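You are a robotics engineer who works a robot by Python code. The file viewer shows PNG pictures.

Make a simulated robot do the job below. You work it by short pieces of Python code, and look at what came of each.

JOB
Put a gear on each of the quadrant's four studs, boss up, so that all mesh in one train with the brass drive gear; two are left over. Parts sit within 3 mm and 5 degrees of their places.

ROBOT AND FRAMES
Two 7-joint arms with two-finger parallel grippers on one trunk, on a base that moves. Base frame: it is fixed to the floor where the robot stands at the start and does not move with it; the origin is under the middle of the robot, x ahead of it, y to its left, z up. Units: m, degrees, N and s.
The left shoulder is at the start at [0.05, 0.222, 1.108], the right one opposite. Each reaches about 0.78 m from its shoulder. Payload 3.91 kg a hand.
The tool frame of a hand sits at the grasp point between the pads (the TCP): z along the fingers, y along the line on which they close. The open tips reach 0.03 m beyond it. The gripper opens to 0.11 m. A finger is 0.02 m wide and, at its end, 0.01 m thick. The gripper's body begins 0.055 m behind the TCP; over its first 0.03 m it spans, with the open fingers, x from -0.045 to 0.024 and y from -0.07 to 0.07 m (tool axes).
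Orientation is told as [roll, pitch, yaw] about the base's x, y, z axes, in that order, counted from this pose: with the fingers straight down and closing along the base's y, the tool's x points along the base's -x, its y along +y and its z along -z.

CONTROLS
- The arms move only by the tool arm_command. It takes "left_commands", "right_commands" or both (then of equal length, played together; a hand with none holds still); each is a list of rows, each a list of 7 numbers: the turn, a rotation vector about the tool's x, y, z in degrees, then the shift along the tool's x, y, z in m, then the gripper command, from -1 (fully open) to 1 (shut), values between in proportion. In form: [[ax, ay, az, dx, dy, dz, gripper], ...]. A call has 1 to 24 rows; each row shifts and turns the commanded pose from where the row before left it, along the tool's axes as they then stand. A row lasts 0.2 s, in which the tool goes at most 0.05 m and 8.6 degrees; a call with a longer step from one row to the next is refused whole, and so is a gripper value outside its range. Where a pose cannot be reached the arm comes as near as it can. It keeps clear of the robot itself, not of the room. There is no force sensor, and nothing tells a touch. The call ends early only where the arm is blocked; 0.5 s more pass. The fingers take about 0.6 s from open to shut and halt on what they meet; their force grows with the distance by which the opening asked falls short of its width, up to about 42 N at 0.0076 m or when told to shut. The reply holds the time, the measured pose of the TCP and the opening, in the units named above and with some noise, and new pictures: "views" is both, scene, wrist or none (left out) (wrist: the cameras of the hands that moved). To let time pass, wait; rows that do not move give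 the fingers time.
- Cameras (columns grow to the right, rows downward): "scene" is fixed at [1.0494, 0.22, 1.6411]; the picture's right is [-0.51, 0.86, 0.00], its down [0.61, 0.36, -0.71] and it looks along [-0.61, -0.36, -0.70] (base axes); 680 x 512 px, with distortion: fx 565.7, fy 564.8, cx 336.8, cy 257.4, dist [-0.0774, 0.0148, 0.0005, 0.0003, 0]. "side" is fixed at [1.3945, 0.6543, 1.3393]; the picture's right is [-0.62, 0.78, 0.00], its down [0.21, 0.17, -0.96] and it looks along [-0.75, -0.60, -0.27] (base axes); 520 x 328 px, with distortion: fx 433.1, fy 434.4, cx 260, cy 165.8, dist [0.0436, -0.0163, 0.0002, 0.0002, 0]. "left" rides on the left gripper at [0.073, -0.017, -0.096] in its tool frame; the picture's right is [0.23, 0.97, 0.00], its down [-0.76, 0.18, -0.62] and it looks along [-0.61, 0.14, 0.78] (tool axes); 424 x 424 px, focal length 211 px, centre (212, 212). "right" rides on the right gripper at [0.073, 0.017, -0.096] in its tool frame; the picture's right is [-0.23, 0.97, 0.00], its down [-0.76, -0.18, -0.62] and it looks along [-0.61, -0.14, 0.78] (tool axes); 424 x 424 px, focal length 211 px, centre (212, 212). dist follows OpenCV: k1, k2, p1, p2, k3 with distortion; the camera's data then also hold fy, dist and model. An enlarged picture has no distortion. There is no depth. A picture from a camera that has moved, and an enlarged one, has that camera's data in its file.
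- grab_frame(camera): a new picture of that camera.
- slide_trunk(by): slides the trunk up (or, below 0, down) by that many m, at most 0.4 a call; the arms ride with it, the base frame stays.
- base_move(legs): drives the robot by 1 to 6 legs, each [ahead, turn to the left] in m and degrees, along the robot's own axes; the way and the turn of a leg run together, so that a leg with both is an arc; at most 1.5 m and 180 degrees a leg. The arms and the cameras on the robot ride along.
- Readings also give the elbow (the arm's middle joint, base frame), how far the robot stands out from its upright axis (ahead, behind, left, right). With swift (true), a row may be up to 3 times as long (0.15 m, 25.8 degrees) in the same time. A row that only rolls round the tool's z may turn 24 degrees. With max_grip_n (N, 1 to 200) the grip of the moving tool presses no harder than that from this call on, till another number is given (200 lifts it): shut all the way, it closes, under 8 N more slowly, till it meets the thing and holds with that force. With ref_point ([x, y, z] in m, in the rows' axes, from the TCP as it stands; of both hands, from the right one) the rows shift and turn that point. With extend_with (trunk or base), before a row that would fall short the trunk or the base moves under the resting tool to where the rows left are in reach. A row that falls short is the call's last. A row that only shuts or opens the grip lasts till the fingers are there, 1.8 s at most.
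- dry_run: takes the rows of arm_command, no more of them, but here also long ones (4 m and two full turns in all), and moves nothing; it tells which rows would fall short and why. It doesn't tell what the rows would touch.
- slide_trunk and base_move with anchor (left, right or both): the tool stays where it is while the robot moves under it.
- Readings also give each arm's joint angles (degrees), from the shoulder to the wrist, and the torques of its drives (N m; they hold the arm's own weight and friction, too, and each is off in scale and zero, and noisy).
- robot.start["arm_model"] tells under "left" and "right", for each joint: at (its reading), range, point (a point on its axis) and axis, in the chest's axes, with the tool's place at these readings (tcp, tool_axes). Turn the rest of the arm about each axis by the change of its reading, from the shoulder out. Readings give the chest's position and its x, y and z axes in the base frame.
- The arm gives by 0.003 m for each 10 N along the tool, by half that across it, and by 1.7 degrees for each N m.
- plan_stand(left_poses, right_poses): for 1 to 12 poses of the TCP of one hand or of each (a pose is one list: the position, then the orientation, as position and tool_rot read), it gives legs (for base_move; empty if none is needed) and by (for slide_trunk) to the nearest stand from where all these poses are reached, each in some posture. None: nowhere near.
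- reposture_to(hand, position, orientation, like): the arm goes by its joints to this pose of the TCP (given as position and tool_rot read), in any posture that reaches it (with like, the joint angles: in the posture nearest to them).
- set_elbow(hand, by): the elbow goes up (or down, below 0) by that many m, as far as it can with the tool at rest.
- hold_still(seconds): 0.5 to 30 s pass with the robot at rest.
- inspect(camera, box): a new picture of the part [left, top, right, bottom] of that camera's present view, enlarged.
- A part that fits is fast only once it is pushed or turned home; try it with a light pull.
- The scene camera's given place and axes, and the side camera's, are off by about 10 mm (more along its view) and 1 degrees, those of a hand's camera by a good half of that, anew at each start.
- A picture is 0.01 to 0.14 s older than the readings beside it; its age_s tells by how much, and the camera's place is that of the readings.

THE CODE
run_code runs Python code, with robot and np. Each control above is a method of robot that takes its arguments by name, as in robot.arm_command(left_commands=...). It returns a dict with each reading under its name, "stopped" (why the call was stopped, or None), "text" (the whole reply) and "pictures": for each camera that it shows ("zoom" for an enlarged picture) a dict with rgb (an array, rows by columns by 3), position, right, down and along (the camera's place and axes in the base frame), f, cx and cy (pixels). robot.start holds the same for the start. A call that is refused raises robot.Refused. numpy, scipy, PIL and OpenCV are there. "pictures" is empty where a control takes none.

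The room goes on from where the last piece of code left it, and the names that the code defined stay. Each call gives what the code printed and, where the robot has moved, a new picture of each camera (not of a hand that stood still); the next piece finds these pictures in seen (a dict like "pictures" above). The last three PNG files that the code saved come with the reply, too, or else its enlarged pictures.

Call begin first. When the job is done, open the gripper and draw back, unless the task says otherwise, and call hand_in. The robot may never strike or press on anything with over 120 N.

Request:
begin()

```text
The code runs in /workdir/runs/start0.
time: 0.0
left_position: [0.3179, 0.125, 1.1884]
left_tool_rot: [0.1, 0.0, -0.1]
left_grip_width: 0.1099
left_joint angles: [121.1, 34.6, -72.2, 103.8, 126.8, -115.2, 81.9]
left_joint torques: [10.45, -1.53, 4.5, -2.51, 0.09, -0.07, 0.0]
left_elbow: [0.2618, 0.3762, 1.2461]
right_position: [0.2414, -0.1409, 1.1992]
right_tool_rot: [0.1, -0.1, 0.0]
right_grip_width: 0.1098
right_joint angles: [124.9, 39.1, -65.2, 114.7, -40.9, 115.2, -86.4]
right_joint torques: [6.41, -1.08, 3.68, -2.68, -0.01, 0.02, -0.03]
right_elbow: [0.2444, -0.3942, 1.2562]
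trunk travel left (down, up): [-0.35, 0.132]
robot x, y, heading: [-0.0006, 0.0041, 0.1]
stands out: [0.363, 0.293, 0.442, 0.464]
chest position: [0.0003, 0.0006, 1.1085]
chest axes: [[1.0, 0.0, 0.0], [0.0, 1.0, 0.0], [0.0, 0.0, 1.0]]
at 0 s; pictures: scene, right, left, side
```

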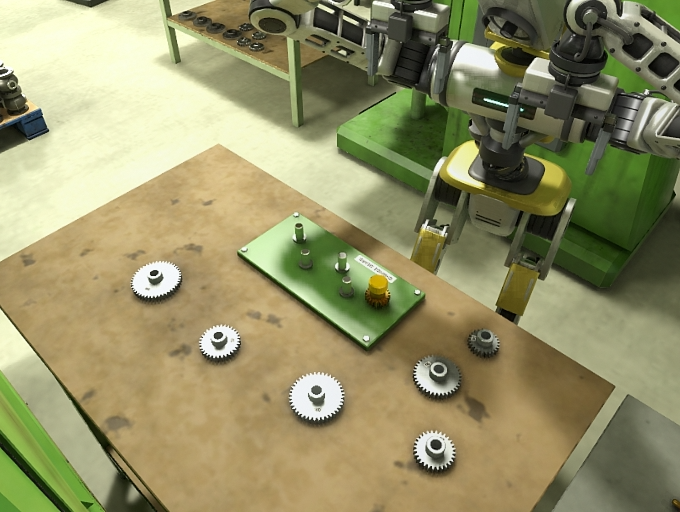

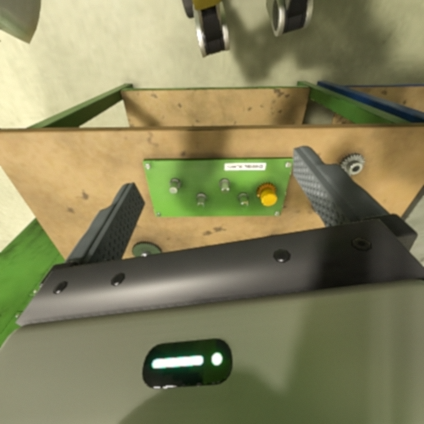

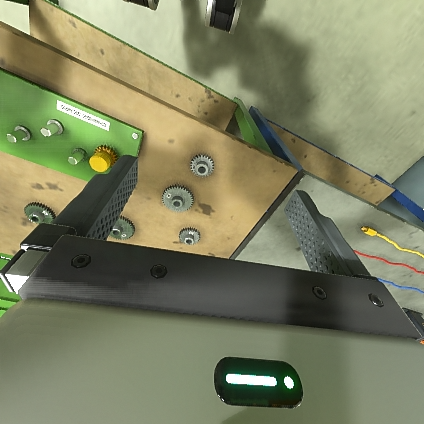

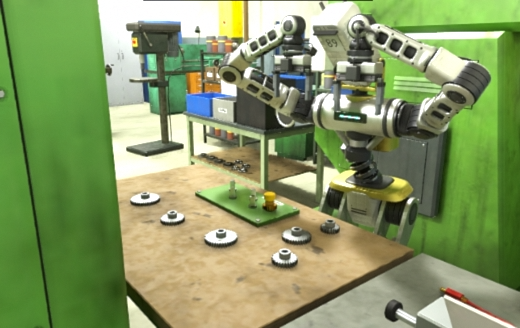

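```python
import json
print({k:(v if k not in('pictures','text') else None) for k,v in robot.start.items()})
for k,v in robot.start['pictures'].items():
    print(k,{a:(b if a!='rgb' else b.shape) for a,b in v.items()})
from PIL import Image
r=robot.inspect(camera='scene',box=[230,195,430,355])
Image.fromarray(r['pictures']['zoom']['rgb']).save('a.png')
print({a:(b if a!='rgb' else b.shape) for a,b in r['pictures']['zoom'].items()})
r=robot.inspect(camera='scene',box=[380,310,540,480])
Image.fromarray(r['pictures']['zoom']['rgb']).save('b.png')
r=robot.inspect(camera='scene',box=[120,245,360,435])
Image.fromarray(r['pictures']['zoom']['rgb']).save('c.png')
```

```text
{'stopped': None, 'text': None, 'time': 0.0, 'left_position': [0.3179, 0.125, 1.1884], 'left_tool_rot': [0.1, 0.0, -0.1], 'left_grip_width': 0.1099, 'left_joint angles': [121.1, 34.6, -72.2, 103.8, 126.8, -115.2, 81.9], 'left_joint torques': [10.45, -1.53, 4.5, -2.51, 0.09, -0.07, 0.0], 'left_elbow': [0.2618, 0.3762, 1.2461], 'right_position': [0.2414, -0.1409, 1.1992], 'right_tool_rot': [0.1, -0.1, 0.0], 'right_grip_width': 0.1098, 'right_joint angles': [124.9, 39.1, -65.2, 114.7, -40.9, 115.2, -86.4], 'right_joint torques': [6.41, -1.08, 3.68, -2.68, -0.01, 0.02, -0.03], 'right_elbow': [0.2444, -0.3942, 1.2562], 'trunk travel left (down, up)': [-0.35, 0.132], 'robot x, y, heading': [-0.0006, 0.0041, 0.1], 'stands out': [0.363, 0.293, 0.442, 0.464], 'chest position': [0.0003, 0.0006, 1.1085], 'chest axes': [[1.0, 0.0, 0.0], [0.0, 1.0, 0.0], [0.0, 0.0, 1.0]], 'pictures': None, 'arm_model': {'left': {'at': [121.14, 34.62, -72.19, 103.76, 126.84, -115.17, 81.87], 'range': [[-66.0, 170.0], [-23.0, 147.0], [-147.0, 147.0], [2.0, 144.0], [-164.0, 164.0], [-115.0, 115.0], [-172.0, 172.0]], 'point': [[0.05, 0.1578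, 0.0], [0.05, 0.2222, 0.0], [0.1129, 0.273, 0.038], [0.2657, 0.3756, 0.1375], [0.2927, 0.3003, 0.1875], [0.3178, 0.1248, 0.2706], [0.3178, 0.1249, 0.2156]], 'axis': [[0.0, -1.0, 0.0], [-0.5172, 0.0, 0.8559], [-0.7044, -0.5681, -0.4256], [0.6411, -0.2517, -0.725], [-0.1284, 0.8962, -0.4247], [-0.9899, -0.1415, 0.0007], [0.0008, -0.0005, 1.0]], 'slides': [False, False, False, False, False, False, False], 'tcp': [0.3177, 0.1249, 0.0806], 'tool_axes': [[-1.0, -0.0001, 0.0008], [-0.0001, 1.0, 0.0005], [-0.0008, 0.0005, -1.0]]}, 'right': {'at': [124.89, 39.09, -65.15, 114.67, -40.92, 115.16, -86.35], 'range': [[-66.0, 170.0], [-23.0, 147.0], [-147.0, 147.0], [2.0, 144.0], [-164.0, 164.0], [-115.0, 115.0], [-172.0, 172.0]], 'point': [[0.05, -0.1578, 0.0], [0.05, -0.2222, 0.0], [0.1068, -0.2785, 0.0396], [0.2441, -0.3958, 0.1456], [0.2522, -0.3181, 0.1984], [0.2409, -0.1412, 0.2817], [0.2409, -0.1412, 0.2267]], 'axis': [[0.0, -1.0, 0.0], [0.572, 0.0, -0.8203], [0.6367, -0.6305, 0.4439], [-0.7363, -0.3261, 0.5928], [-0.0577, 0.9032, 0.4253], [-0.998, -0.0637, 0.0], [0.0, 0.0001, -1.0]], 'slides': [False, False, False, False, False, False, False], 'tcp': [0.2409, -0.1412, 0.0917], 'tool_axes': [[-1.0, -0.0001, 0.0], [-0.0001, 1.0, 0.0001], [0.0, 0.0001, -1.0]]}}}
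scene {'position': array([1.0494, 0.22  , 1.6411]), 'right': array([-0.5099,  0.8602,  0.    ]), 'down': array([ 0.6064,  0.3594, -0.7093]), 'along': array([-0.6102, -0.3617, -0.7049]), 'f': 565.7, 'cx': 336.8, 'cy': 257.4, 'fy': 564.8, 'dist': array([-0.0774,  0.0148,  0.0005,  0.0003,  0.    ]), 'model': 'radial', 'age_s': 0.113, 'rgb': (512, 680, 3)}
right {'position': array([ 0.1677, -0.1252,  1.2948]), 'right': array([0.2279, 0.9737, 0.    ]), 'down': array([ 0.7613, -0.1781,  0.6235]), 'along': array([ 0.607 , -0.142 , -0.7819]), 'f': 211.3, 'cx': 212.0, 'cy': 212.0, 'age_s': 0.141, 'rgb': (424, 424, 3)}
left {'position': array([0.2462, 0.1084, 1.285 ]), 'right': array([-2.273e-01,  9.738e-01,  3.000e-04]), 'down': array([0.7618, 0.1776, 0.6231]), 'along': array([ 0.6066,  0.1419, -0.7822]), 'f': 211.3, 'cx': 212.0, 'cy': 212.0, 'age_s': 0.117, 'rgb': (424, 424, 3)}
side {'position': array([1.3945, 0.6543, 1.3393]), 'right': array([-0.6248,  0.7808,  0.    ]), 'down': array([ 0.2125,  0.1701, -0.9622]), 'along': array([-0.7513, -0.6012, -0.2722]), 'f': 433.1, 'cx': 260.0, 'cy': 165.8, 'fy': 434.4, 'dist': array([ 0.0436, -0.0163,  0.0002,  0.0002,  0.    ]), 'model': 'radial', 'age_s': 0.116, 'rgb': (328, 520, 3)}
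{'position': array([1.0494, 0.22  , 1.6411]), 'right': array([-0.5099,  0.8602,  0.    ]), 'down': array([ 0.6064,  0.3594, -0.7093]), 'along': array([-0.6102, -0.3617, -0.7049]), 'f': 1803.9, 'cx': 361.8, 'cy': 200.0, 'age_s': 0.113, 'rgb': (513, 680, 3)}
at 0 s; pictures: a.png, b.png, c.png
```

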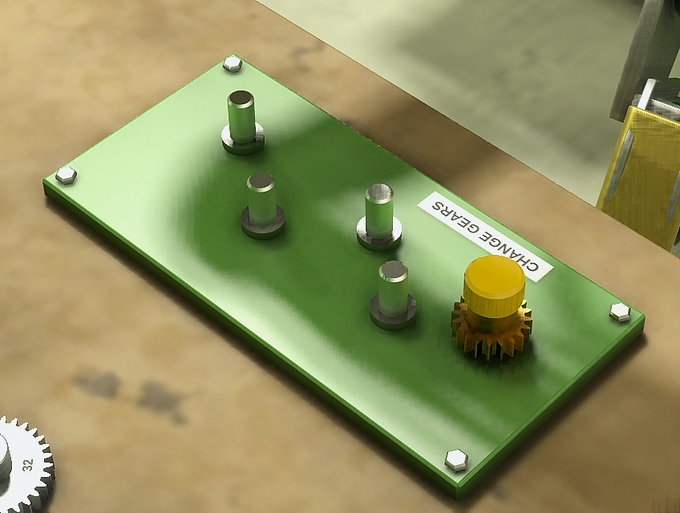

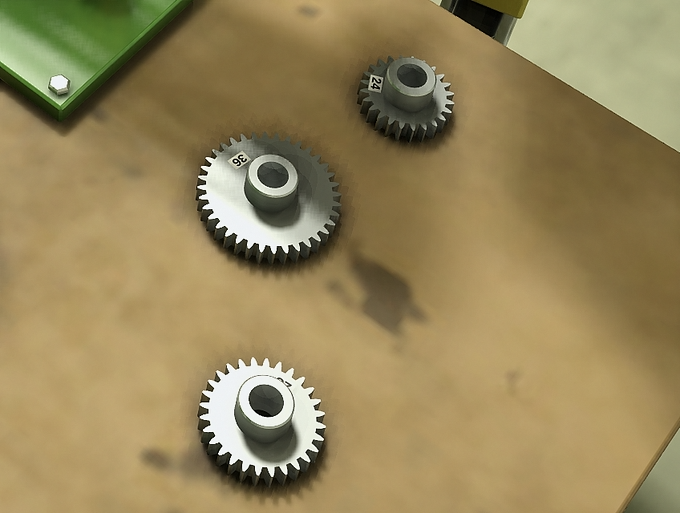

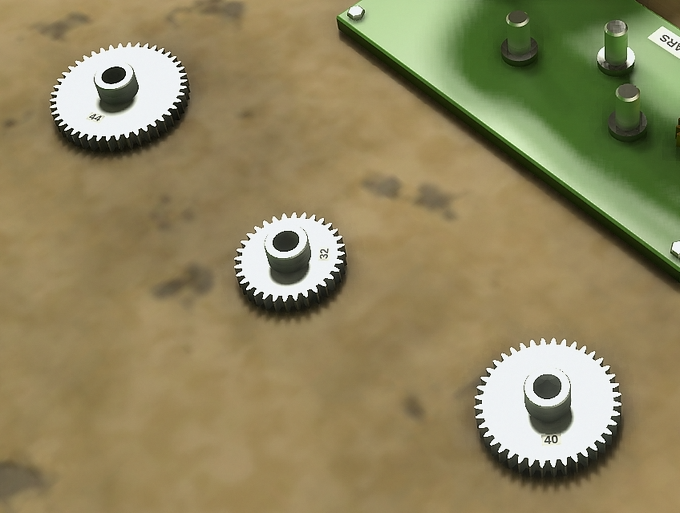

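```python
import cv2, pickle
from scipy.spatial.transform import Rotation as Rot
def ray(p,u,v):
    if 'dist' in p and p.get('dist') is not None:
        K=np.array([[p['f'],0,p['cx']],[0,p.get('fy',p['f']),p['cy']],[0,0,1]])
        xy=cv2.undistortPoints(np.array([[[u,v]]],float),K,np.array(p['dist']))[0,0]
    else:
        xy=np.array([(u-p['cx'])/p['f'],(v-p['cy'])/p['f']])
    d=np.array(p['right'])*xy[0]+np.array(p['down'])*xy[1]+np.array(p['along'])
    return np.array(p['position']),d/np.linalg.norm(d)
def onz(p,u,v,z):
    o,d=ray(p,u,v); return o+d*(z-o[2])/d[2]
def proj(p,X):
    X=np.atleast_2d(X)-p['position']
    c=np.stack([X@p['right'],X@p['down'],X@p['along']],1)
    x=c[:,0]/c[:,2];y=c[:,1]/c[:,2]
    if p.get('dist') is not None:
        k1,k2,p1,p2,k3=p['dist'];r2=x*x+y*y;f=1+k1*r2+k2*r2*r2+k3*r2**3
        x,y=x*f+2*p1*x*y+p2*(r2+2*x*x),y*f+p1*(r2+2*y*y)+2*p2*x*y
    return np.stack([x*p['f']+p['cx'],y*p.get('fy',p['f'])+p['cy']],1)
def tri(obs):
    A=np.zeros((3,3));b=np.zeros(3)
    for p,u,v in obs:
        o,d=ray(p,u,v);M=np.eye(3)-np.outer(d,d);A+=M;b+=M@o
    X=np.linalg.solve(A,b)
    return X,[np.round(proj(p,X)[0]-[u,v],1) for p,u,v in obs]
def zoom(cam,box,name=None):
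    p=robot.inspect(camera=cam,box=[int(b) for b in box])['pictures']['zoom']
    if name: Image.fromarray(p['rgb']).save(name)
    return p
Z1=zoom('scene',[280,205,400,315],'a.png')
Z2=zoom('right',[140,140,300,230],'b.png')
Z3=zoom('side',[190,165,310,235],'c.png')
for z in (Z1,Z2,Z3): print(z['rgb'].shape,z['f'],z['cx'],z['cy'])
```

```text
(513, 680, 3) 2629.9 324.8 244.4
(424, 424, 3) 560.0 190.8 283.6
(327, 520, 3) 1878.3 303.2 16.0
at 0 s; pictures: a.png, b.png, c.png
```

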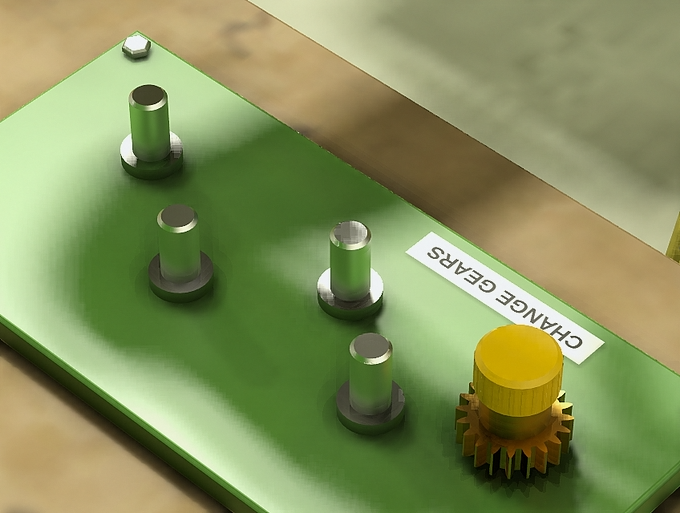

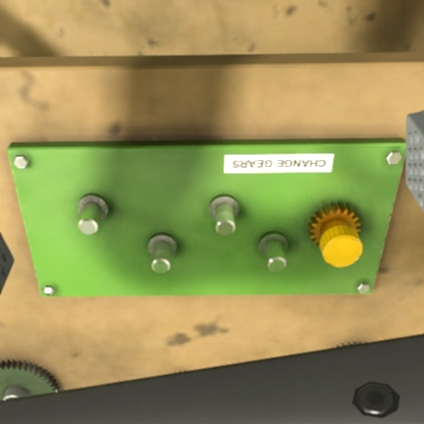

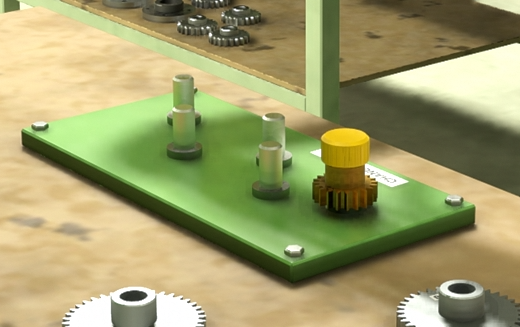

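```python
names=['S4','S3','S2','S1','D']
a=[(148,95),(178,216),(351,233),(371,347),(519,355)]
b=[(88,227),(161,265),(225,227),(277,264),(343,251)]
c=[(183,77),(184,109),(273,116),(271,146),(344,135)]
for n,aa,bb,cc in zip(names,a,b,c):
    print(n,tri([(Z1,*aa),(Z2,*bb),(Z3,*cc)]), tri([(Z1,*aa),(Z2,*bb)])[0])
```

```text
S4 (array([ 0.38759479, -0.26272379,  0.91133784]), [array([-10.4,  11.8]), array([-0.8, -1.8]), array([ 5.6, -5.8])]) [ 0.38514389 -0.25949538  0.91797677]
S3 (array([ 0.43935828, -0.21499907,  0.90915587]), [array([-12. ,  10.5]), array([-0., -2.]), array([ 5.8, -5.7])]) [ 0.43654534 -0.21255217  0.91492042]
S2 (array([ 0.41322247, -0.15274007,  0.90986736]), [array([-16.7,   8.7]), array([ 1.7, -2.8]), array([ 6.3, -5.5])]) [ 0.41052822 -0.15069841  0.9152517 ]
S1 (array([ 0.46076916, -0.1161118 ,  0.90851113]), [array([-17.1,   7.9]), array([ 2.3, -3. ]), array([ 5.6, -5.4])]) [ 0.45815913 -0.11467111  0.91316739]
D (array([ 0.44864711, -0.06182921,  0.9240239 ]), [array([-21.7,   5.6]), array([ 3.8, -2.9]), array([ 6.8, -4. ])]) [ 0.44611132 -0.06036845  0.92729959]
at 0 s; pictures: none, as the robot has not moved
```

```python
sc=robot.start['pictures']['scene'];sd=robot.start['pictures']['side']
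G0={44:((155,273),(144,193)),32:((219,336),(171,211)),40:((317,390),(220,231)),28:((437,445),(285,251)),36:((439,369),(296,229)),24:((486,334),(330,221))}
for n,(a,b) in G0.items():
    print(n,tri([(sc,*a),(sd,*b)]),onz(sc,*a,0.895))
for uv in [(219,144),(614,385),(0,262)]:
    print(onz(sc,*uv,0.865))
print(robot.start['arm_model']['left']['range'])
```

```text
44 (array([ 0.60410599, -0.44372446,  0.88147647]), [array([-2.4,  0.6]), array([ 1.5, -0.1])]) [ 0.60859823 -0.42915773  0.895     ]
32 (array([ 0.66198407, -0.24317203,  0.88871202]), [array([-3.2,  1. ]), array([ 2. , -0.2])]) [ 0.66087017 -0.23603464  0.895     ]
40 (array([ 0.66485822, -0.05064511,  0.88427059]), [array([-4.1,  1.4]), array([ 2.6, -0.6])]) [ 0.66498684 -0.04284295  0.895     ]
28 (array([0.658014  , 0.1458754 , 0.88925978]), [array([-4.6,  1.6]), array([ 2.9, -0.9])]) [0.65539506 0.15103638 0.895     ]
36 (array([0.5372748 , 0.09530361, 0.88732658]), [array([-4.8,  1.8]), array([ 3., -1.])]) [0.53565899 0.10168022 0.895     ]
24 (array([0.43322906, 0.13476787, 0.88604756]), [array([-5. ,  1.9]), array([ 3.1, -1.3])]) [0.43256604 0.14152198 0.895     ]
[ 0.18427378 -0.62971384  0.865     ]
[0.40105441 0.35580113 0.865     ]
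[ 0.72934665 -0.746835    0.865     ]
[[-66.0, 170.0], [-23.0, 147.0], [-147.0, 147.0], [2.0, 144.0], [-164.0, 164.0], [-115.0, 115.0], [-172.0, 172.0]]
at 0 s; pictures: none, as the robot has not moved
```

```python
R0=np.diag([-1.,1,-1])
def Rof(rpy): return Rot.from_euler('xyz',rpy,degrees=True).as_matrix()@R0
def rpyof(R): return Rot.from_matrix(R@R0).as_euler('xyz',degrees=True)
L=[[0.657,0.148,0.91,0,0,0],[0.537,0.098,0.91,0,0,0],[0.433,0.138,0.91,0,0,0],[0.46,-0.115,0.93,0,0,-30],[0.412,-0.152,0.93,0,0,-30],[0.387,-0.26,0.93,0,0,-45]]
Rr=[[0.606,-0.435,0.91,0,0,0],[0.438,-0.213,0.93,0,0,0],[0.66,-0.24,0.91,0,0,0]]
print(robot.plan_stand(left_poses=L,right_poses=Rr)['text'])
print(robot.plan_stand(right_poses=Rr+[l[:3]+[0,0,20] for l in L])['text'])
za=zoom('right',[110,0,370,160],'a.png')
zb=zoom('scene',[380,120,620,340],'b.png')
zc=zoom('side',[300,140,460,280],'c.png')
```

```text
legs: None
by: None
legs: [[0.0, -90.0], [0.075, 0.0], [0.0, 150.0]]
by: -0.1
at 0 s; pictures: scene, side, a.png, b.png, c.png
```

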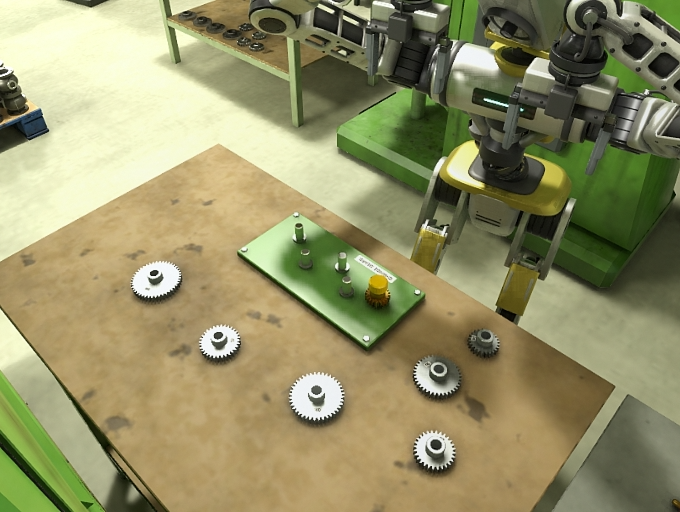

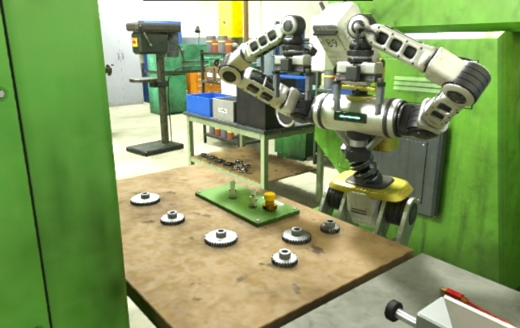

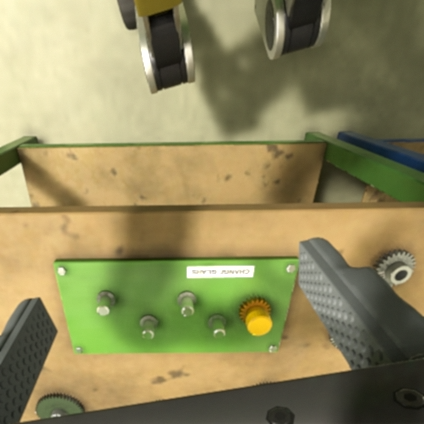

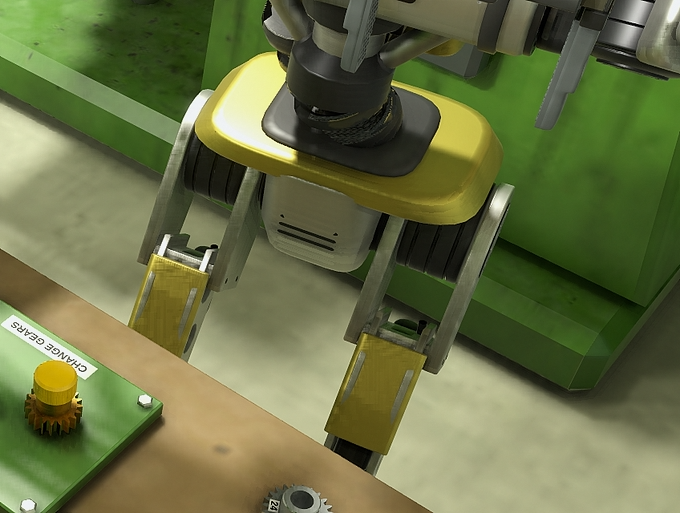

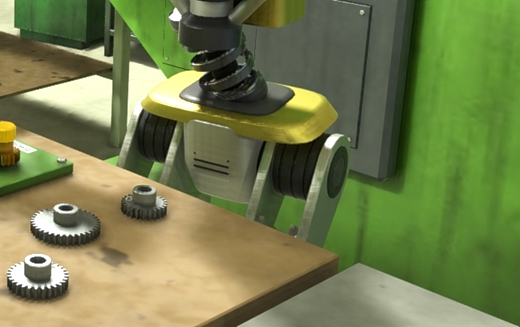

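```python
for uv,z in [((170,92),0.08),((295,55),0.08),((170,143),0.2),((170,143),0.3),((170,207),0.865),((20,207),0.865),((400,203),0.865)]:
    print(uv,onz(za,*uv,z))
def state():
    return robot.hold_still(seconds=0.5)
def pose(r,h): return np.array(r[h+'_position']),Rof(r[h+'_tool_rot'])
def dry(h,p,rpy,r=None):
    r=r or ST
    p0,Rc=pose(r,h)
    rv=Rot.from_matrix(Rc.T@Rof(rpy)).as_rotvec(degrees=True)
    d=Rc.T@(np.array(p)-p0)
    return robot.dry_run(**{h+'_commands':[list(rv)+list(d)+[-1]]})
ST=state()
print(ST['text'])
for h,p,rpy in [('left',[0.657,0.148,0.91],[0,0,0]),('left',[0.537,0.098,0.91],[0,0,0]),('left',[0.387,-0.26,0.93],[0,0,-45]),('left',[0.412,-0.152,0.93],[0,0,-30]),('right',[0.606,-0.435,0.91],[0,0,0]),('right',[0.537,0.098,0.91],[0,0,30]),('right',[0.433,0.138,0.91],[0,0,30])]:
    print(h,p,dry(h,p,rpy)['text'])
```

```text
(170, 92) [ 0.21563473 -0.12561629  0.08      ]
(295, 55) [0.21404202 0.22023045 0.08      ]
(170, 143) [ 0.32175821 -0.1507279   0.2       ]
(170, 143) [ 0.30768639 -0.14839616  0.3       ]
(170, 207) [ 0.29379795 -0.15010975  0.865     ]
(20, 207) [ 0.25251726 -0.32648099  0.865     ]
(400, 203) [0.35212542 0.11947198 0.865     ]
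time: 0.5
left_position: [0.3178, 0.1251, 1.1885]
left_tool_rot: [0.1, 0.0, -0.1]
left_grip_width: 0.1099
left_joint angles: [121.2, 34.6, -72.2, 103.8, 126.8, -115.2, 81.9]
left_joint torques: [10.58, -1.44, 4.47, -2.48, 0.08, -0.07, 0.01]
left_elbow: [0.2644, 0.3769, 1.2452]
right_position: [0.2414, -0.1409, 1.1992]
right_tool_rot: [0.1, -0.1, 0.0]
right_grip_width: 0.1098
right_joint angles: [124.9, 39.1, -65.1, 114.7, -40.9, 115.2, -86.3]
right_joint torques: [6.4, -1.18, 3.76, -2.75, 0.03, 0.08, -0.02]
right_elbow: [0.2444, -0.3942, 1.2562]
trunk travel left (down, up): [-0.35, 0.132]
robot x, y, heading: [-0.0006, 0.0041, 0.1]
stands out: [0.363, 0.293, 0.442, 0.464]
chest position: [0.0003, 0.0006, 1.1085]
chest axes: [[1.0, 0.0, 0.0], [0.0, 1.0, 0.0], [0.0, 0.0, 1.0]]
left [0.657, 0.148, 0.91] left hand would fall short: row 1 (row 1: the arm is stretched; short by 0.033 m and 0.0 degrees; no clear posture reaches the last pose from here; it does with the base 0.1 m ahead and 0.0 to the left; it does with the tool turned by [0.0, -30.0, 0.0] degrees about the base axes; with extend_with the robot looks for a place from which the rows are in reach)
left [0.537, 0.098, 0.91] every row is in reach
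left [0.387, -0.26, 0.93] left hand would fall short: row 1 (row 1: joint 2 at its end (1 is at the shoulder); short by 0.078 m and 7.0 degrees; no clear posture reaches the last pose from here; it does with the tool turned by [-21.0, -21.0, 0.0] degrees about the base axes; with extend_with the robot looks for a place from which the rows are in reach)
left [0.412, -0.152, 0.93] every row is in reach
right [0.606, -0.435, 0.91] right hand would fall short: row 1 (row 1: joint 7 at its end (1 is at the shoulder); short by 0.065 m and 0.0 degrees; no clear posture reaches the last pose from here; it does with the base 0.1 m ahead and 0.0 to the left; it does with the tool turned by [0.0, -30.0, 0.0] degrees about the base axes; with extend_with the robot looks for a place from which the rows are in reach)
right [0.537, 0.098, 0.91] every row is in reach
right [0.433, 0.138, 0.91] every row is in reach
at 1 s; pictures: scene, side
```

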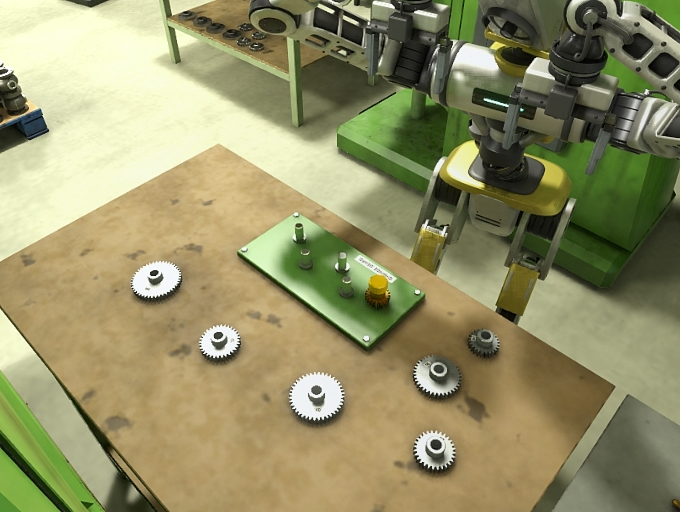

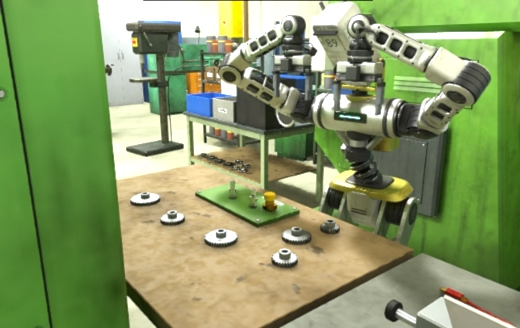

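```python
GR={'left':-1.0,'right':-1.0}
def gcmd(w): return float(np.clip(1-2*w/0.11,-1,1))
def mkrows(p0,Rc,p1,R1,g,step=0.03,astep=6.0):
    rv=Rot.from_matrix(Rc.T@R1).as_rotvec(degrees=True)
    n=int(max(1,np.ceil(np.linalg.norm(p1-p0)/step),np.ceil(np.linalg.norm(rv)/astep)))
    rows=[];R=Rc.copy()
    for i in range(n):
        d=R.T@((p1-p0)/n)
        rows.append([float(x) for x in list(rv/n)+list(d)+[g]])
        R=R@Rot.from_rotvec(rv/n,degrees=True).as_matrix()
    return rows
def move(h,p=None,rpy=None,g=None,step=0.03,astep=6.0,check=True,quiet=False,**kw):
    global ST
    p0,Rc=pose(ST,h)
    p1=p0 if p is None else np.array(p,float)
    R1=Rc if rpy is None else Rof(rpy)
    if g is not None: GR[h]=g
    rows=mkrows(p0,Rc,p1,R1,GR[h],step,astep)
    if check:
        t=robot.dry_run(**{h+'_commands':rows[:24]})['text']
        if 'every row is in reach' not in t:
            raise RuntimeError(t)
    for i in range(0,len(rows),24):
        ST=robot.arm_command(**{h+'_commands':rows[i:i+24]},**kw)
        if ST['stopped']: print('STOPPED',ST['stopped']);break
    if not quiet: print(h,ST[h+'_position'],ST[h+'_tool_rot'],ST[h+'_grip_width'],'err mm',np.round((np.array(ST[h+'_position'])-p1)*1000,1),ST[h+'_joint angles'])
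    return ST
move('right',[0.44,-0.17,1.03],[0,0,0])
print(ST['text'])
```

```text
right [0.4373, -0.1696, 1.0296] [0.1, 0.0, 0.0] 0.1098 err mm [-2.7  0.4 -0.4] [110.3, 41.3, -95.4, 99.7, -73.6, 95.4, -121.6]
time: 2.8
left_position: [0.3177, 0.1251, 1.1886]
left_tool_rot: [0.1, 0.0, -0.1]
left_grip_width: 0.1099
left_joint angles: [121.2, 34.6, -72.2, 103.7, 126.9, -115.2, 81.9]
left_joint torques: [10.54, -1.9, 4.6, -2.52, 0.1, -0.04, -0.01]
left_elbow: [0.2682, 0.3743, 1.247]
right_position: [0.4373, -0.1696, 1.0296]
right_tool_rot: [0.1, 0.0, 0.0]
right_grip_width: 0.1098
right_joint angles: [110.3, 41.3, -95.4, 99.7, -73.6, 95.4, -121.6]
right_joint torques: [10.81, -0.23, 6.02, -0.82, -0.09, -0.04, 0.01]
right_elbow: [0.2726, -0.4038, 1.1888]
right joints allow a turn about the tool's z of: [310.0, -50.0]
trunk travel left (down, up): [-0.35, 0.132]
robot x, y, heading: [-0.0006, 0.0041, 0.1]
stands out: [0.485, 0.293, 0.442, 0.467]
chest position: [0.0002, 0.0006, 1.108]
chest axes: [[1.0, 0.0, 0.0002], [0.0, 1.0, -0.0001], [-0.0002, 0.0001, 1.0]]
at 3 s; pictures: scene, right, side
```

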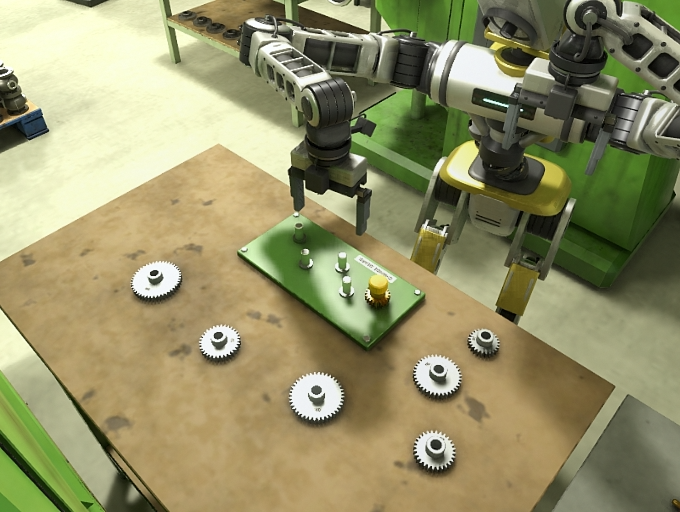

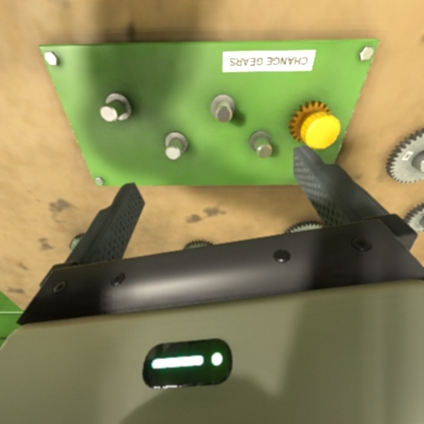

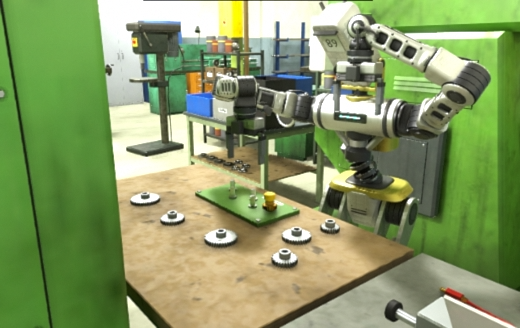

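```python
za=zoom('right',[85,65,215,195],'a.png')
zb=zoom('right',[195,60,345,210],'b.png')
zc=zoom('right',[280,88,351,159],'c.png')
for z in (za,zb,zc): print({a:(b if a!='rgb' else b.shape) for a,b in z.items()})
for i in range(4):
    r=robot.grab_frame(camera='right');print(r.keys(), r['pictures']['right']['position'],r['pictures']['right']['along'])
```

```text
{'position': array([ 0.3661, -0.1528,  1.1268]), 'right': array([ 2.280e-01,  9.736e-01, -7.000e-04]), 'down': array([ 0.7626, -0.1782,  0.622 ]), 'along': array([ 0.6054, -0.1423, -0.7831]), 'f': 689.2, 'cx': 414.2, 'cy': 479.4, 'age_s': 0.109, 'rgb': (424, 424, 3)}
{'position': array([ 0.3661, -0.1528,  1.1268]), 'right': array([ 2.280e-01,  9.736e-01, -7.000e-04]), 'down': array([ 0.7626, -0.1782,  0.622 ]), 'along': array([ 0.6054, -0.1423, -0.7831]), 'f': 597.3, 'cx': 48.1, 'cy': 429.7, 'age_s': 0.109, 'rgb': (424, 424, 3)}
{'position': array([ 0.3661, -0.1528,  1.1268]), 'right': array([ 2.280e-01,  9.736e-01, -7.000e-04]), 'down': array([ 0.7626, -0.1782,  0.622 ]), 'along': array([ 0.6054, -0.1423, -0.7831]), 'f': 1261.9, 'cx': -406.1, 'cy': 740.5, 'age_s': 0.109, 'rgb': (424, 424, 3)}
dict_keys(['stopped', 'text', 'taken', 'pictures']) [ 0.3661 -0.1528  1.1268] [ 0.6054 -0.1423 -0.7831]
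dict_keys(['stopped', 'text', 'taken', 'pictures']) [ 0.3661 -0.1528  1.1268] [ 0.6054 -0.1423 -0.7831]
dict_keys(['stopped', 'text', 'taken', 'pictures']) [ 0.3661 -0.1528  1.1268] [ 0.6054 -0.1423 -0.7831]
dict_keys(['stopped', 'text', 'taken', 'pictures']) [ 0.3661 -0.1528  1.1268] [ 0.6054 -0.1423 -0.7831]
at 3 s; pictures: a.png, b.png, c.png
```

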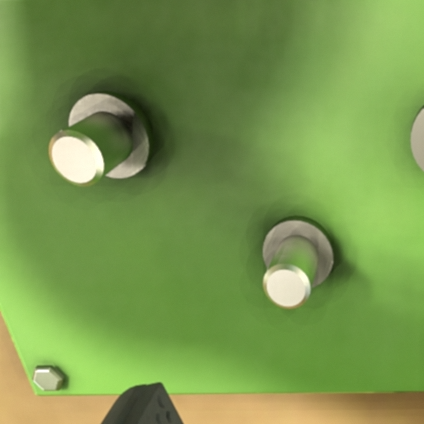

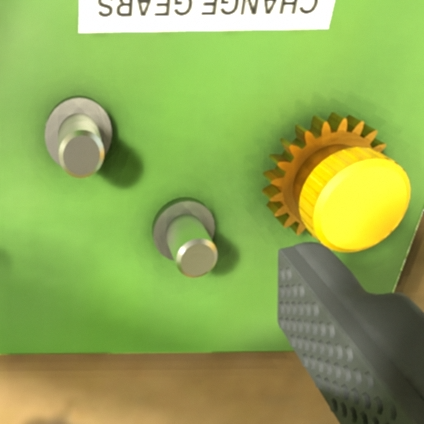

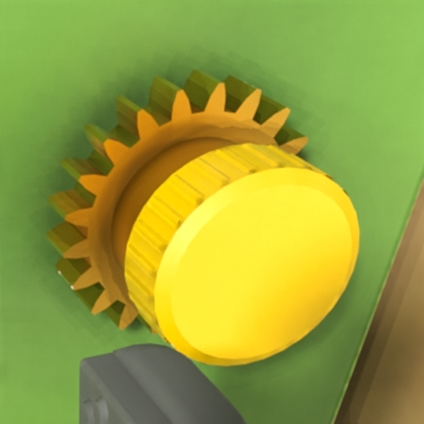

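```python
from scipy import ndimage as ndi, optimize as opt
HE={'left':(np.zeros(3),np.zeros(3)),'right':(np.zeros(3),np.zeros(3))}  # correction: rotvec(rad), shift in camera axes
def camR(p):
    M=np.stack([p['right'],p['down'],p['along']],1);U,_,Vt=np.linalg.svd(M);return U@Vt
def corr(p,he):
    q=dict(p);M=camR(p)
    q['position']=np.array(p['position'])+M@he[1]
    M=M@Rot.from_rotvec(he[0]).as_matrix()
    q['right'],q['down'],q['along']=M[:,0],M[:,1],M[:,2]
    return q
def C(p): return corr(p,HE[p['cam']]) if p.get('cam') in HE else p
def frame(cam):
    p=robot.grab_frame(camera=cam)['pictures'][cam];p['cam']=cam;return p
def zoomat(cam,X,size=71,base=None):
    base=base or frame(cam)
    u,v=proj(C(base),X)[0]
    H,W=base['rgb'].shape[:2]
    if not(3<u<W-3 and 3<v<H-3): return None
    sw=size*W/H if W!=H else size
    l=int(np.clip(round(u-sw/2),0,W-sw));t=int(np.clip(round(v-size/2),0,H-size))
    p=zoom(cam,[l,t,l+sw,t+size]);p['cam']=cam
    return p
def sample(p,X,img=None):
    uv=proj(p,X.reshape(-1,3))-0.5
    img=p['rgb'] if img is None else img
    if img.ndim==2: return ndi.map_coordinates(img,[uv[:,1],uv[:,0]],order=1,mode='nearest').reshape(X.shape[:-1])
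    return np.stack([ndi.map_coordinates(img[...,c].astype(float),[uv[:,1],uv[:,0]],order=1,mode='nearest') for c in range(3)],-1).reshape(X.shape[:-1]+(3,))
def ortho(p,c,half,n=300):
    # picture: right = +y, down = +x
    s=(np.arange(n)+0.5)/n*2*half-half
    X=np.zeros((n,n,3));X[...,0]=c[0]+s[:,None];X[...,1]=c[1]+s[None,:];X[...,2]=c[2]
    return np.ascontiguousarray(sample(p,X).clip(0,255).astype(np.uint8))
def o2px(c,half,n,X): return ((X[1]-c[1]+half)/(2*half)*n-0.5,(X[0]-c[0]+half)/(2*half)*n-0.5)
def drawc(im,c,half,X,r,col=(255,0,0)):
    n=im.shape[0];u,v=o2px(c,half,n,X)
    for a in np.arange(0,360,15):
        cv2.circle(im,(int(round((u+r/(2*half)*n*np.cos(np.radians(a)))*16)),int(round((v+r/(2*half)*n*np.sin(np.radians(a)))*16))),16,col,-1,cv2.LINE_AA,4)
    cv2.drawMarker(im,(int(round(u)),int(round(v))),col,cv2.MARKER_CROSS,8)
def circfit(p,c,radii,search=0.005,dr=0.00025,na=72,free_r=False):
    th=np.arange(na)*2*np.pi/na;e=np.stack([np.cos(th),np.sin(th),0*th],1)
    n=400;half=search+max(radii)+0.002
    im=ortho(p,c,half,n).astype(np.float32);im=cv2.GaussianBlur(im,(0,0),0.00012/(2*half)*n)
    def samp(P):
        u=(P[...,1]-c[1]+half)/(2*half)*n-0.5;v=(P[...,0]-c[0]+half)/(2*half)*n-0.5
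        return np.stack([ndi.map_coordinates(im[...,k],[v,u],order=1,mode='nearest') for k in range(3)],-1)
    def score(xy,rs):
        xy=np.atleast_2d(xy);cc=np.concatenate([xy,np.full((len(xy),1),c[2])],1)[:,None,:]
        s=0
        for r in rs:
            d=samp(cc+e*(r+dr))-samp(cc+e*(r-dr))
            s=s+np.sqrt(np.linalg.norm(d,axis=-1)+1).mean(-1)
        return s/len(rs)
    g=np.arange(-search,search+1e-9,0.00025);gx,gy=np.meshgrid(g,g)
    xy=np.stack([gx.ravel()+c[0],gy.ravel()+c[1]],1);s=score(xy,radii);x0=xy[s.argmax()]
    if free_r:
        f=lambda v:-score(x0+v[:2]*1e-3,np.array(radii)+v[2:]*1e-3)[0];v0=np.zeros(2+len(radii))
    else:
        f=lambda v:-score(x0+v*1e-3,radii)[0];v0=np.zeros(2)
    res=opt.minimize(f,v0,method='Nelder-Mead',options=dict(initial_simplex=np.vstack([v0,v0+0.15*np.eye(len(v0))]),xatol=0.003,fatol=1e-4))
    X=np.array([*(x0+res.x[:2]*1e-3),c[2]])
    return X,(np.array(radii)+res.x[2:]*1e-3 if free_r else np.array(radii)),-res.fun
def montage(ims,name,cols=4):
    ims=list(ims)
    while len(ims)%cols: ims.append(np.zeros_like(ims[0]))
    Image.fromarray(np.vstack([np.hstack(ims[i:i+cols]) for i in range(0,len(ims),cols)])).save(name)
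b=frame('right')
S={'S4':onz(b,108,114,0.912),'S3':onz(b,173,153,0.912),'S2':onz(b,224,114,0.912),'S1':onz(b,265,150,0.912)}
ims=[]
for k,X in S.items():
    z=zoomat('right',X,base=b)
    Xc,rs,s=circfit(C(z),X,[0.0058],free_r=True,search=0.003)
    print(k,X,Xc,rs,s)
    im=ortho(C(z),X,0.02,300);drawc(im,X,0.02,Xc,rs[0]);ims.append(im)
montage(ims,'a.png')
```

```text
S4 [ 0.39406996 -0.26084783  0.912     ] [ 0.39414332 -0.26110438  0.912     ] [0.00625355] 11.1408052444458
S3 [ 0.44477257 -0.21392743  0.912     ] [ 0.44516706 -0.21441048  0.912     ] [0.00625749] 9.75728988647461
S2 [ 0.41914911 -0.15367386  0.912     ] [ 0.4200128  -0.15316026  0.912     ] [0.00690728] 6.940561294555664
S1 [ 0.46369918 -0.11850569  0.912     ] [ 0.46518578 -0.11902911  0.912     ] [0.00766762] 8.5390043258667
at 3 s; pictures: a.png
```

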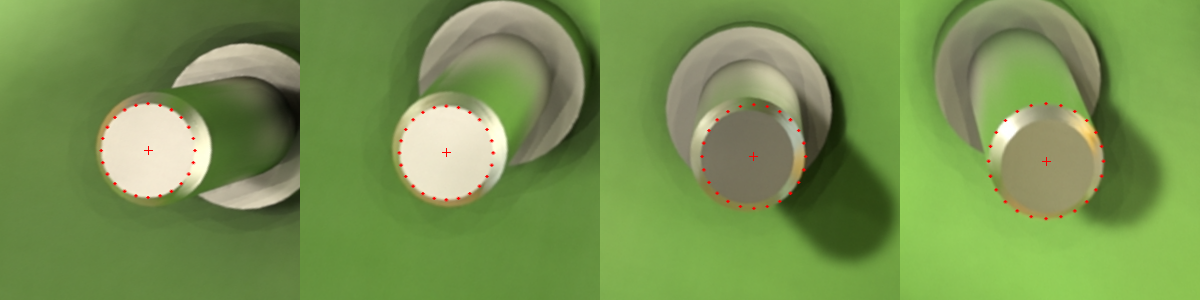

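```python
S['D']=onz(b,321,131,0.926)
print(S)
VIEWS=[]
def capture(h,pts,size=71):
    b=frame(h);v={'h':h,'full':b,'st':{k:ST[k] for k in ST if k not in('pictures','text')},'z':{}}
    for k,X in pts.items():
        u,w=proj(C(b),X)[0]
        if 15<u<409 and 15<w<(250):
            v['z'][k]=zoomat(h,X,size=size,base=b)
    VIEWS.append(v);return v
capture('right',S)
for p,rpy in [([0.47,-0.12,1.0],[0,0,0]),([0.45,-0.22,1.0],[0,0,0]),([0.44,-0.15,1.0],[0,0,40]),([0.42,-0.10,1.01],[0,0,80]),([0.45,-0.17,1.08],[0,0,30]),([0.43,-0.2,1.0],[0,20,0]),([0.44,-0.20,1.0],[0,0,-35])]:
    try:
        move('right',p,rpy);ST=state();v=capture('right',S);print(list(v['z']))
    except RuntimeError as e: print(p,rpy,e)
montage([v['full']['rgb'] for v in VIEWS],'a.png')
```

```text
{'S4': array([ 0.39406996, -0.26084783,  0.912     ]), 'S3': array([ 0.44477257, -0.21392743,  0.912     ]), 'S2': array([ 0.41914911, -0.15367386,  0.912     ]), 'S1': array([ 0.46369918, -0.11850569,  0.912     ]), 'D': array([ 0.45072702, -0.0686508 ,  0.926     ])}
right [0.4709, -0.1209, 1.001] [0.1, 0.0, 0.0] 0.1098 err mm [ 0.9 -0.9  1. ] [105.7, 30.8, -96.4, 90.4, -76.4, 91.8, -120.9]
['S3', 'S2', 'S1', 'D']
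right [0.4506, -0.219, 1.0001] [-0.1, 0.3, 0.0] 0.1098 err mm [0.6 1.  0.1] [106.9, 48.1, -97.4, 99.4, -77.9, 93.6, -129.0]
['S4', 'S3', 'S2', 'S1']
right [0.44, -0.1513, 0.9991] [-0.4, 0.1, 39.9] 0.1098 err mm [ 0.  -1.3 -0.9] [105.6, 38.7, -94.8, 100.5, -77.5, 92.9, -158.4]
['S3', 'S2', 'S1', 'D']
[0.42, -0.1, 1.01] [0, 0, 80] right hand would fall short: row 4, 5, 6, 7 (row 4: joint 7 at its end (1 is at the shoulder); short by 0.003 m and 3.0 degrees; another posture of the arm reaches the last pose; with extend_with the robot looks for a place from which the rows are in reach)
right [0.4509, -0.1713, 1.0822] [0.2, 0.2, 30.4] 0.1098 err mm [ 0.9 -1.3  2.2] [113.4, 38.2, -91.8, 91.7, -70.7, 102.0, -155.2]
['S4', 'S3', 'S2', 'S1', 'D']
right [0.4327, -0.2001, 0.9992] [0.0, 20.0, -0.6] 0.1098 err mm [ 2.7 -0.1 -0.8] [105.4, 39.4, -99.9, 86.8, -63.2, 104.1, -131.1]
['S4', 'S3', 'S2', 'S1', 'D']
right [0.4391, -0.1992, 1.0012] [-0.1, -0.2, -35.1] 0.1098 err mm [-0.9  0.8  1.2] [112.3, 45.9, -103.4, 102.6, -74.6, 89.7, -90.1]
['S4', 'S3', 'S2', 'S1']
at 14 s; pictures: scene, right, side, a.png
```

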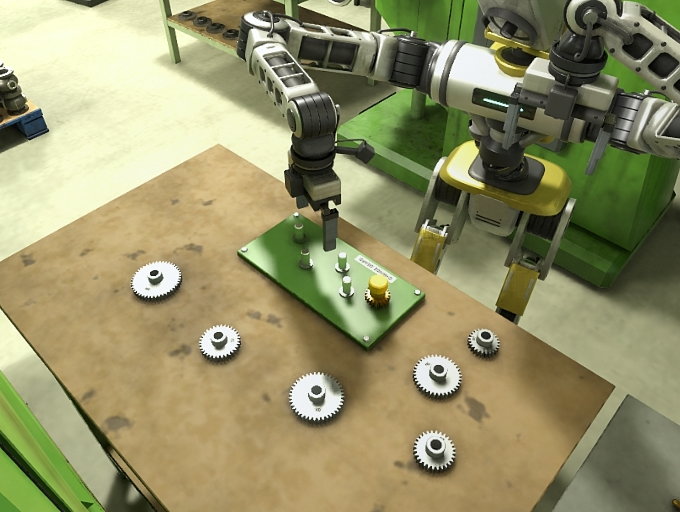

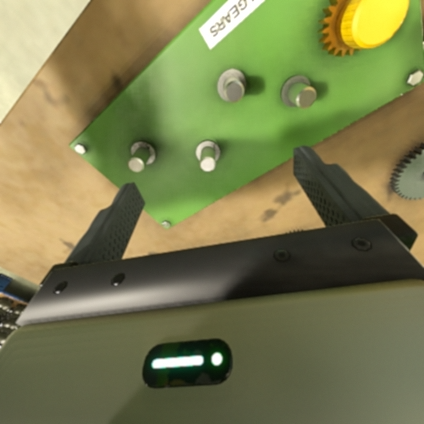

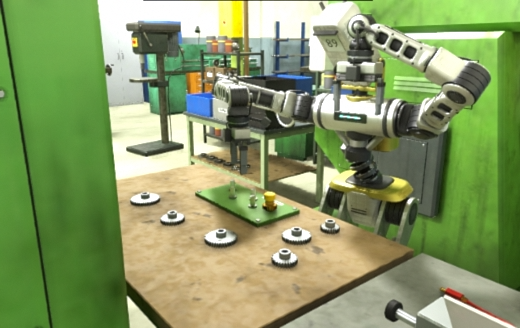

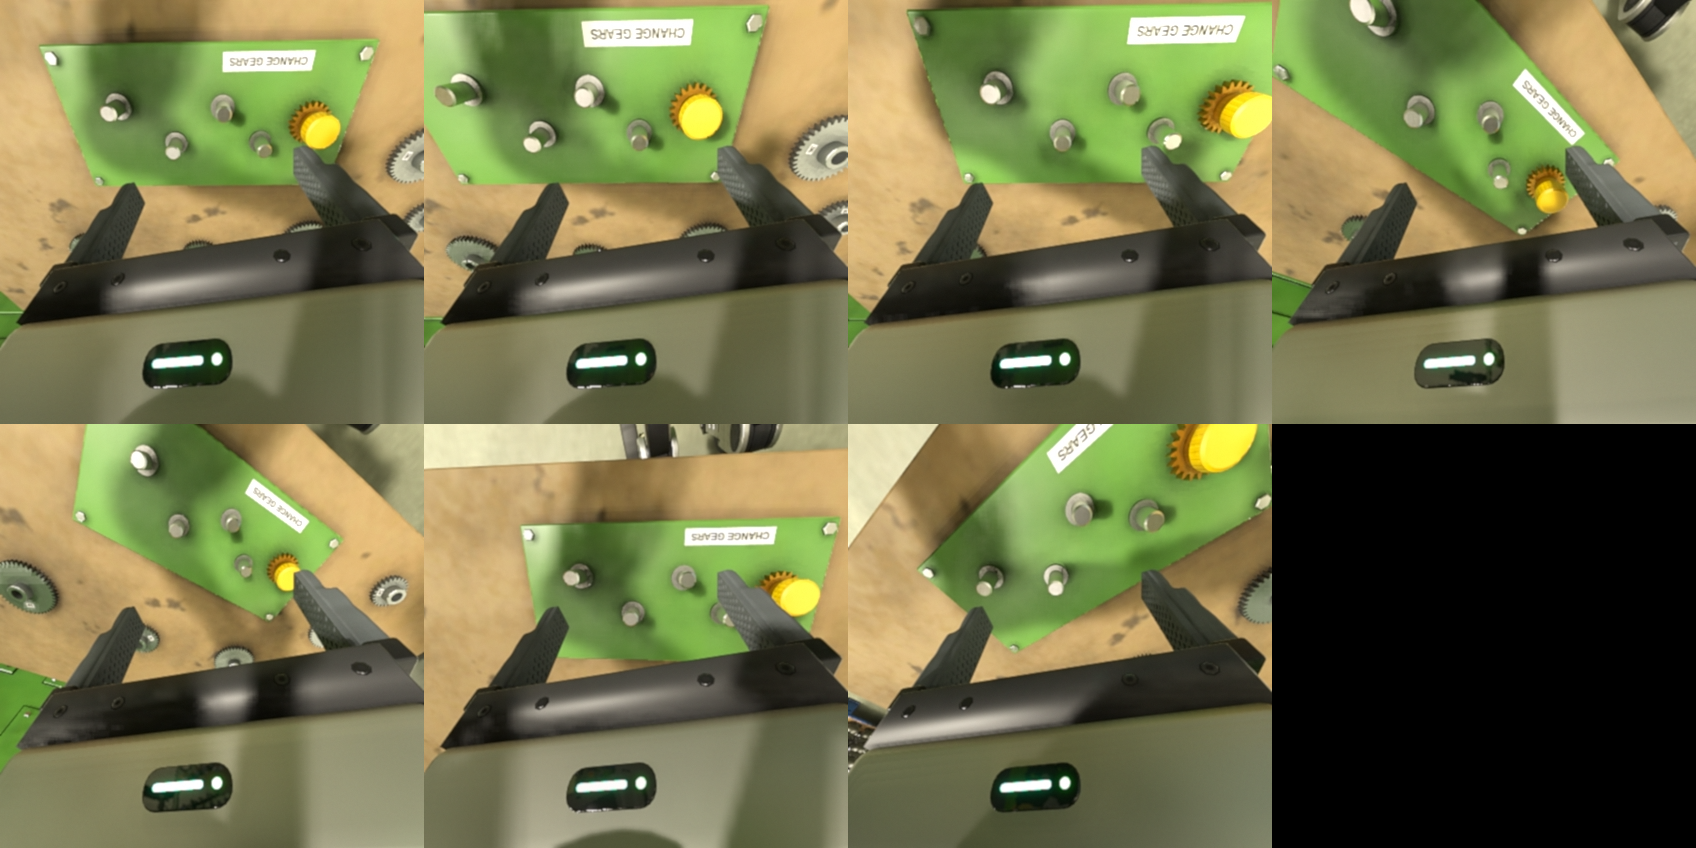

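```python
def fit3(p,c,circles,search=0.006,dr=0.00025,na=60,gs=0.0003):
    # circles: list of (r,dz,weight); returns the centre on plane z=c[2]
    th=np.arange(na)*2*np.pi/na;e=np.stack([np.cos(th),np.sin(th),0*th],1)
    img=cv2.GaussianBlur(p['rgb'].astype(np.float32),(0,0),1.0)
    def score(xy):
        xy=np.atleast_2d(xy);s=0
        for r,dz,w in circles:
            cc=np.concatenate([xy,np.full((len(xy),1),c[2]+dz)],1)[:,None,:]
            d=sample(p,cc+e*(r+dr),img)-sample(p,cc+e*(r-dr),img)
            s=s+w*np.sqrt(np.linalg.norm(d,axis=-1)+1).mean(-1)
        return s/sum(w for _,_,w in circles)
    g=np.arange(-search,search+1e-9,gs);gx,gy=np.meshgrid(g,g)
    xy=np.stack([gx.ravel()+c[0],gy.ravel()+c[1]],1);s=score(xy);x0=xy[s.argmax()]
    res=opt.minimize(lambda v:-score(x0+v*1e-3)[0],np.zeros(2),method='Nelder-Mead',options=dict(initial_simplex=[[0,0],[.15,0],[0,.15]],xatol=0.003,fatol=1e-4))
    return np.array([*(x0+res.x*1e-3),c[2]]),-res.fun
STUD=[(0.00625,0,1),(0.0077,-0.0015,0.7)]
def detect(views,S,show='a.png',search=0.007):
    ims=[]
    for i,v in enumerate(views):
        v['uv']={}
        for k in ['S1','S2','S3','S4']:
            if v['z'].get(k) is None: ims.append(np.zeros((180,180,3),np.uint8));continue
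            z=C(v['z'][k]);X,s=fit3(z,S[k],STUD,search=search)
            v['uv'][k]=(proj(z,X)[0],s,X)
            im=ortho(z,S[k],0.016,180);drawc(im,S[k],0.016,X,0.00625)
            cv2.putText(im,f'{i} {k} {s:.1f}',(2,14),0,0.5,(0,0,255),1);ims.append(im)
    montage(ims,show,8)
detect(VIEWS,S)
for v in VIEWS: print({k:np.round(x[2][:2]*1000,1).tolist() for k,x in v['uv'].items()})
```

```text
{'S1': [465.9, -118.8], 'S2': [420.1, -154.0], 'S3': [445.2, -214.4], 'S4': [394.1, -261.1]}
{'S1': [466.1, -116.1], 'S2': [420.7, -151.0], 'S3': [445.6, -210.7]}
{'S1': [465.8, -121.9], 'S2': [420.2, -157.0], 'S3': [445.3, -217.2], 'S4': [394.5, -263.8]}
{'S1': [465.2, -119.7], 'S2': [419.8, -154.7], 'S3': [444.7, -214.6]}
{'S1': [465.9, -118.1], 'S2': [420.0, -153.6], 'S3': [445.2, -214.1], 'S4': [394.1, -261.2]}
{'S1': [463.8, -120.1], 'S2': [418.2, -155.3], 'S3': [443.3, -215.5], 'S4': [392.5, -262.3]}
{'S1': [466.0, -119.9], 'S2': [420.6, -154.8], 'S3': [445.5, -214.6], 'S4': [395.1, -261.0]}
at 14 s; pictures: a.png
```

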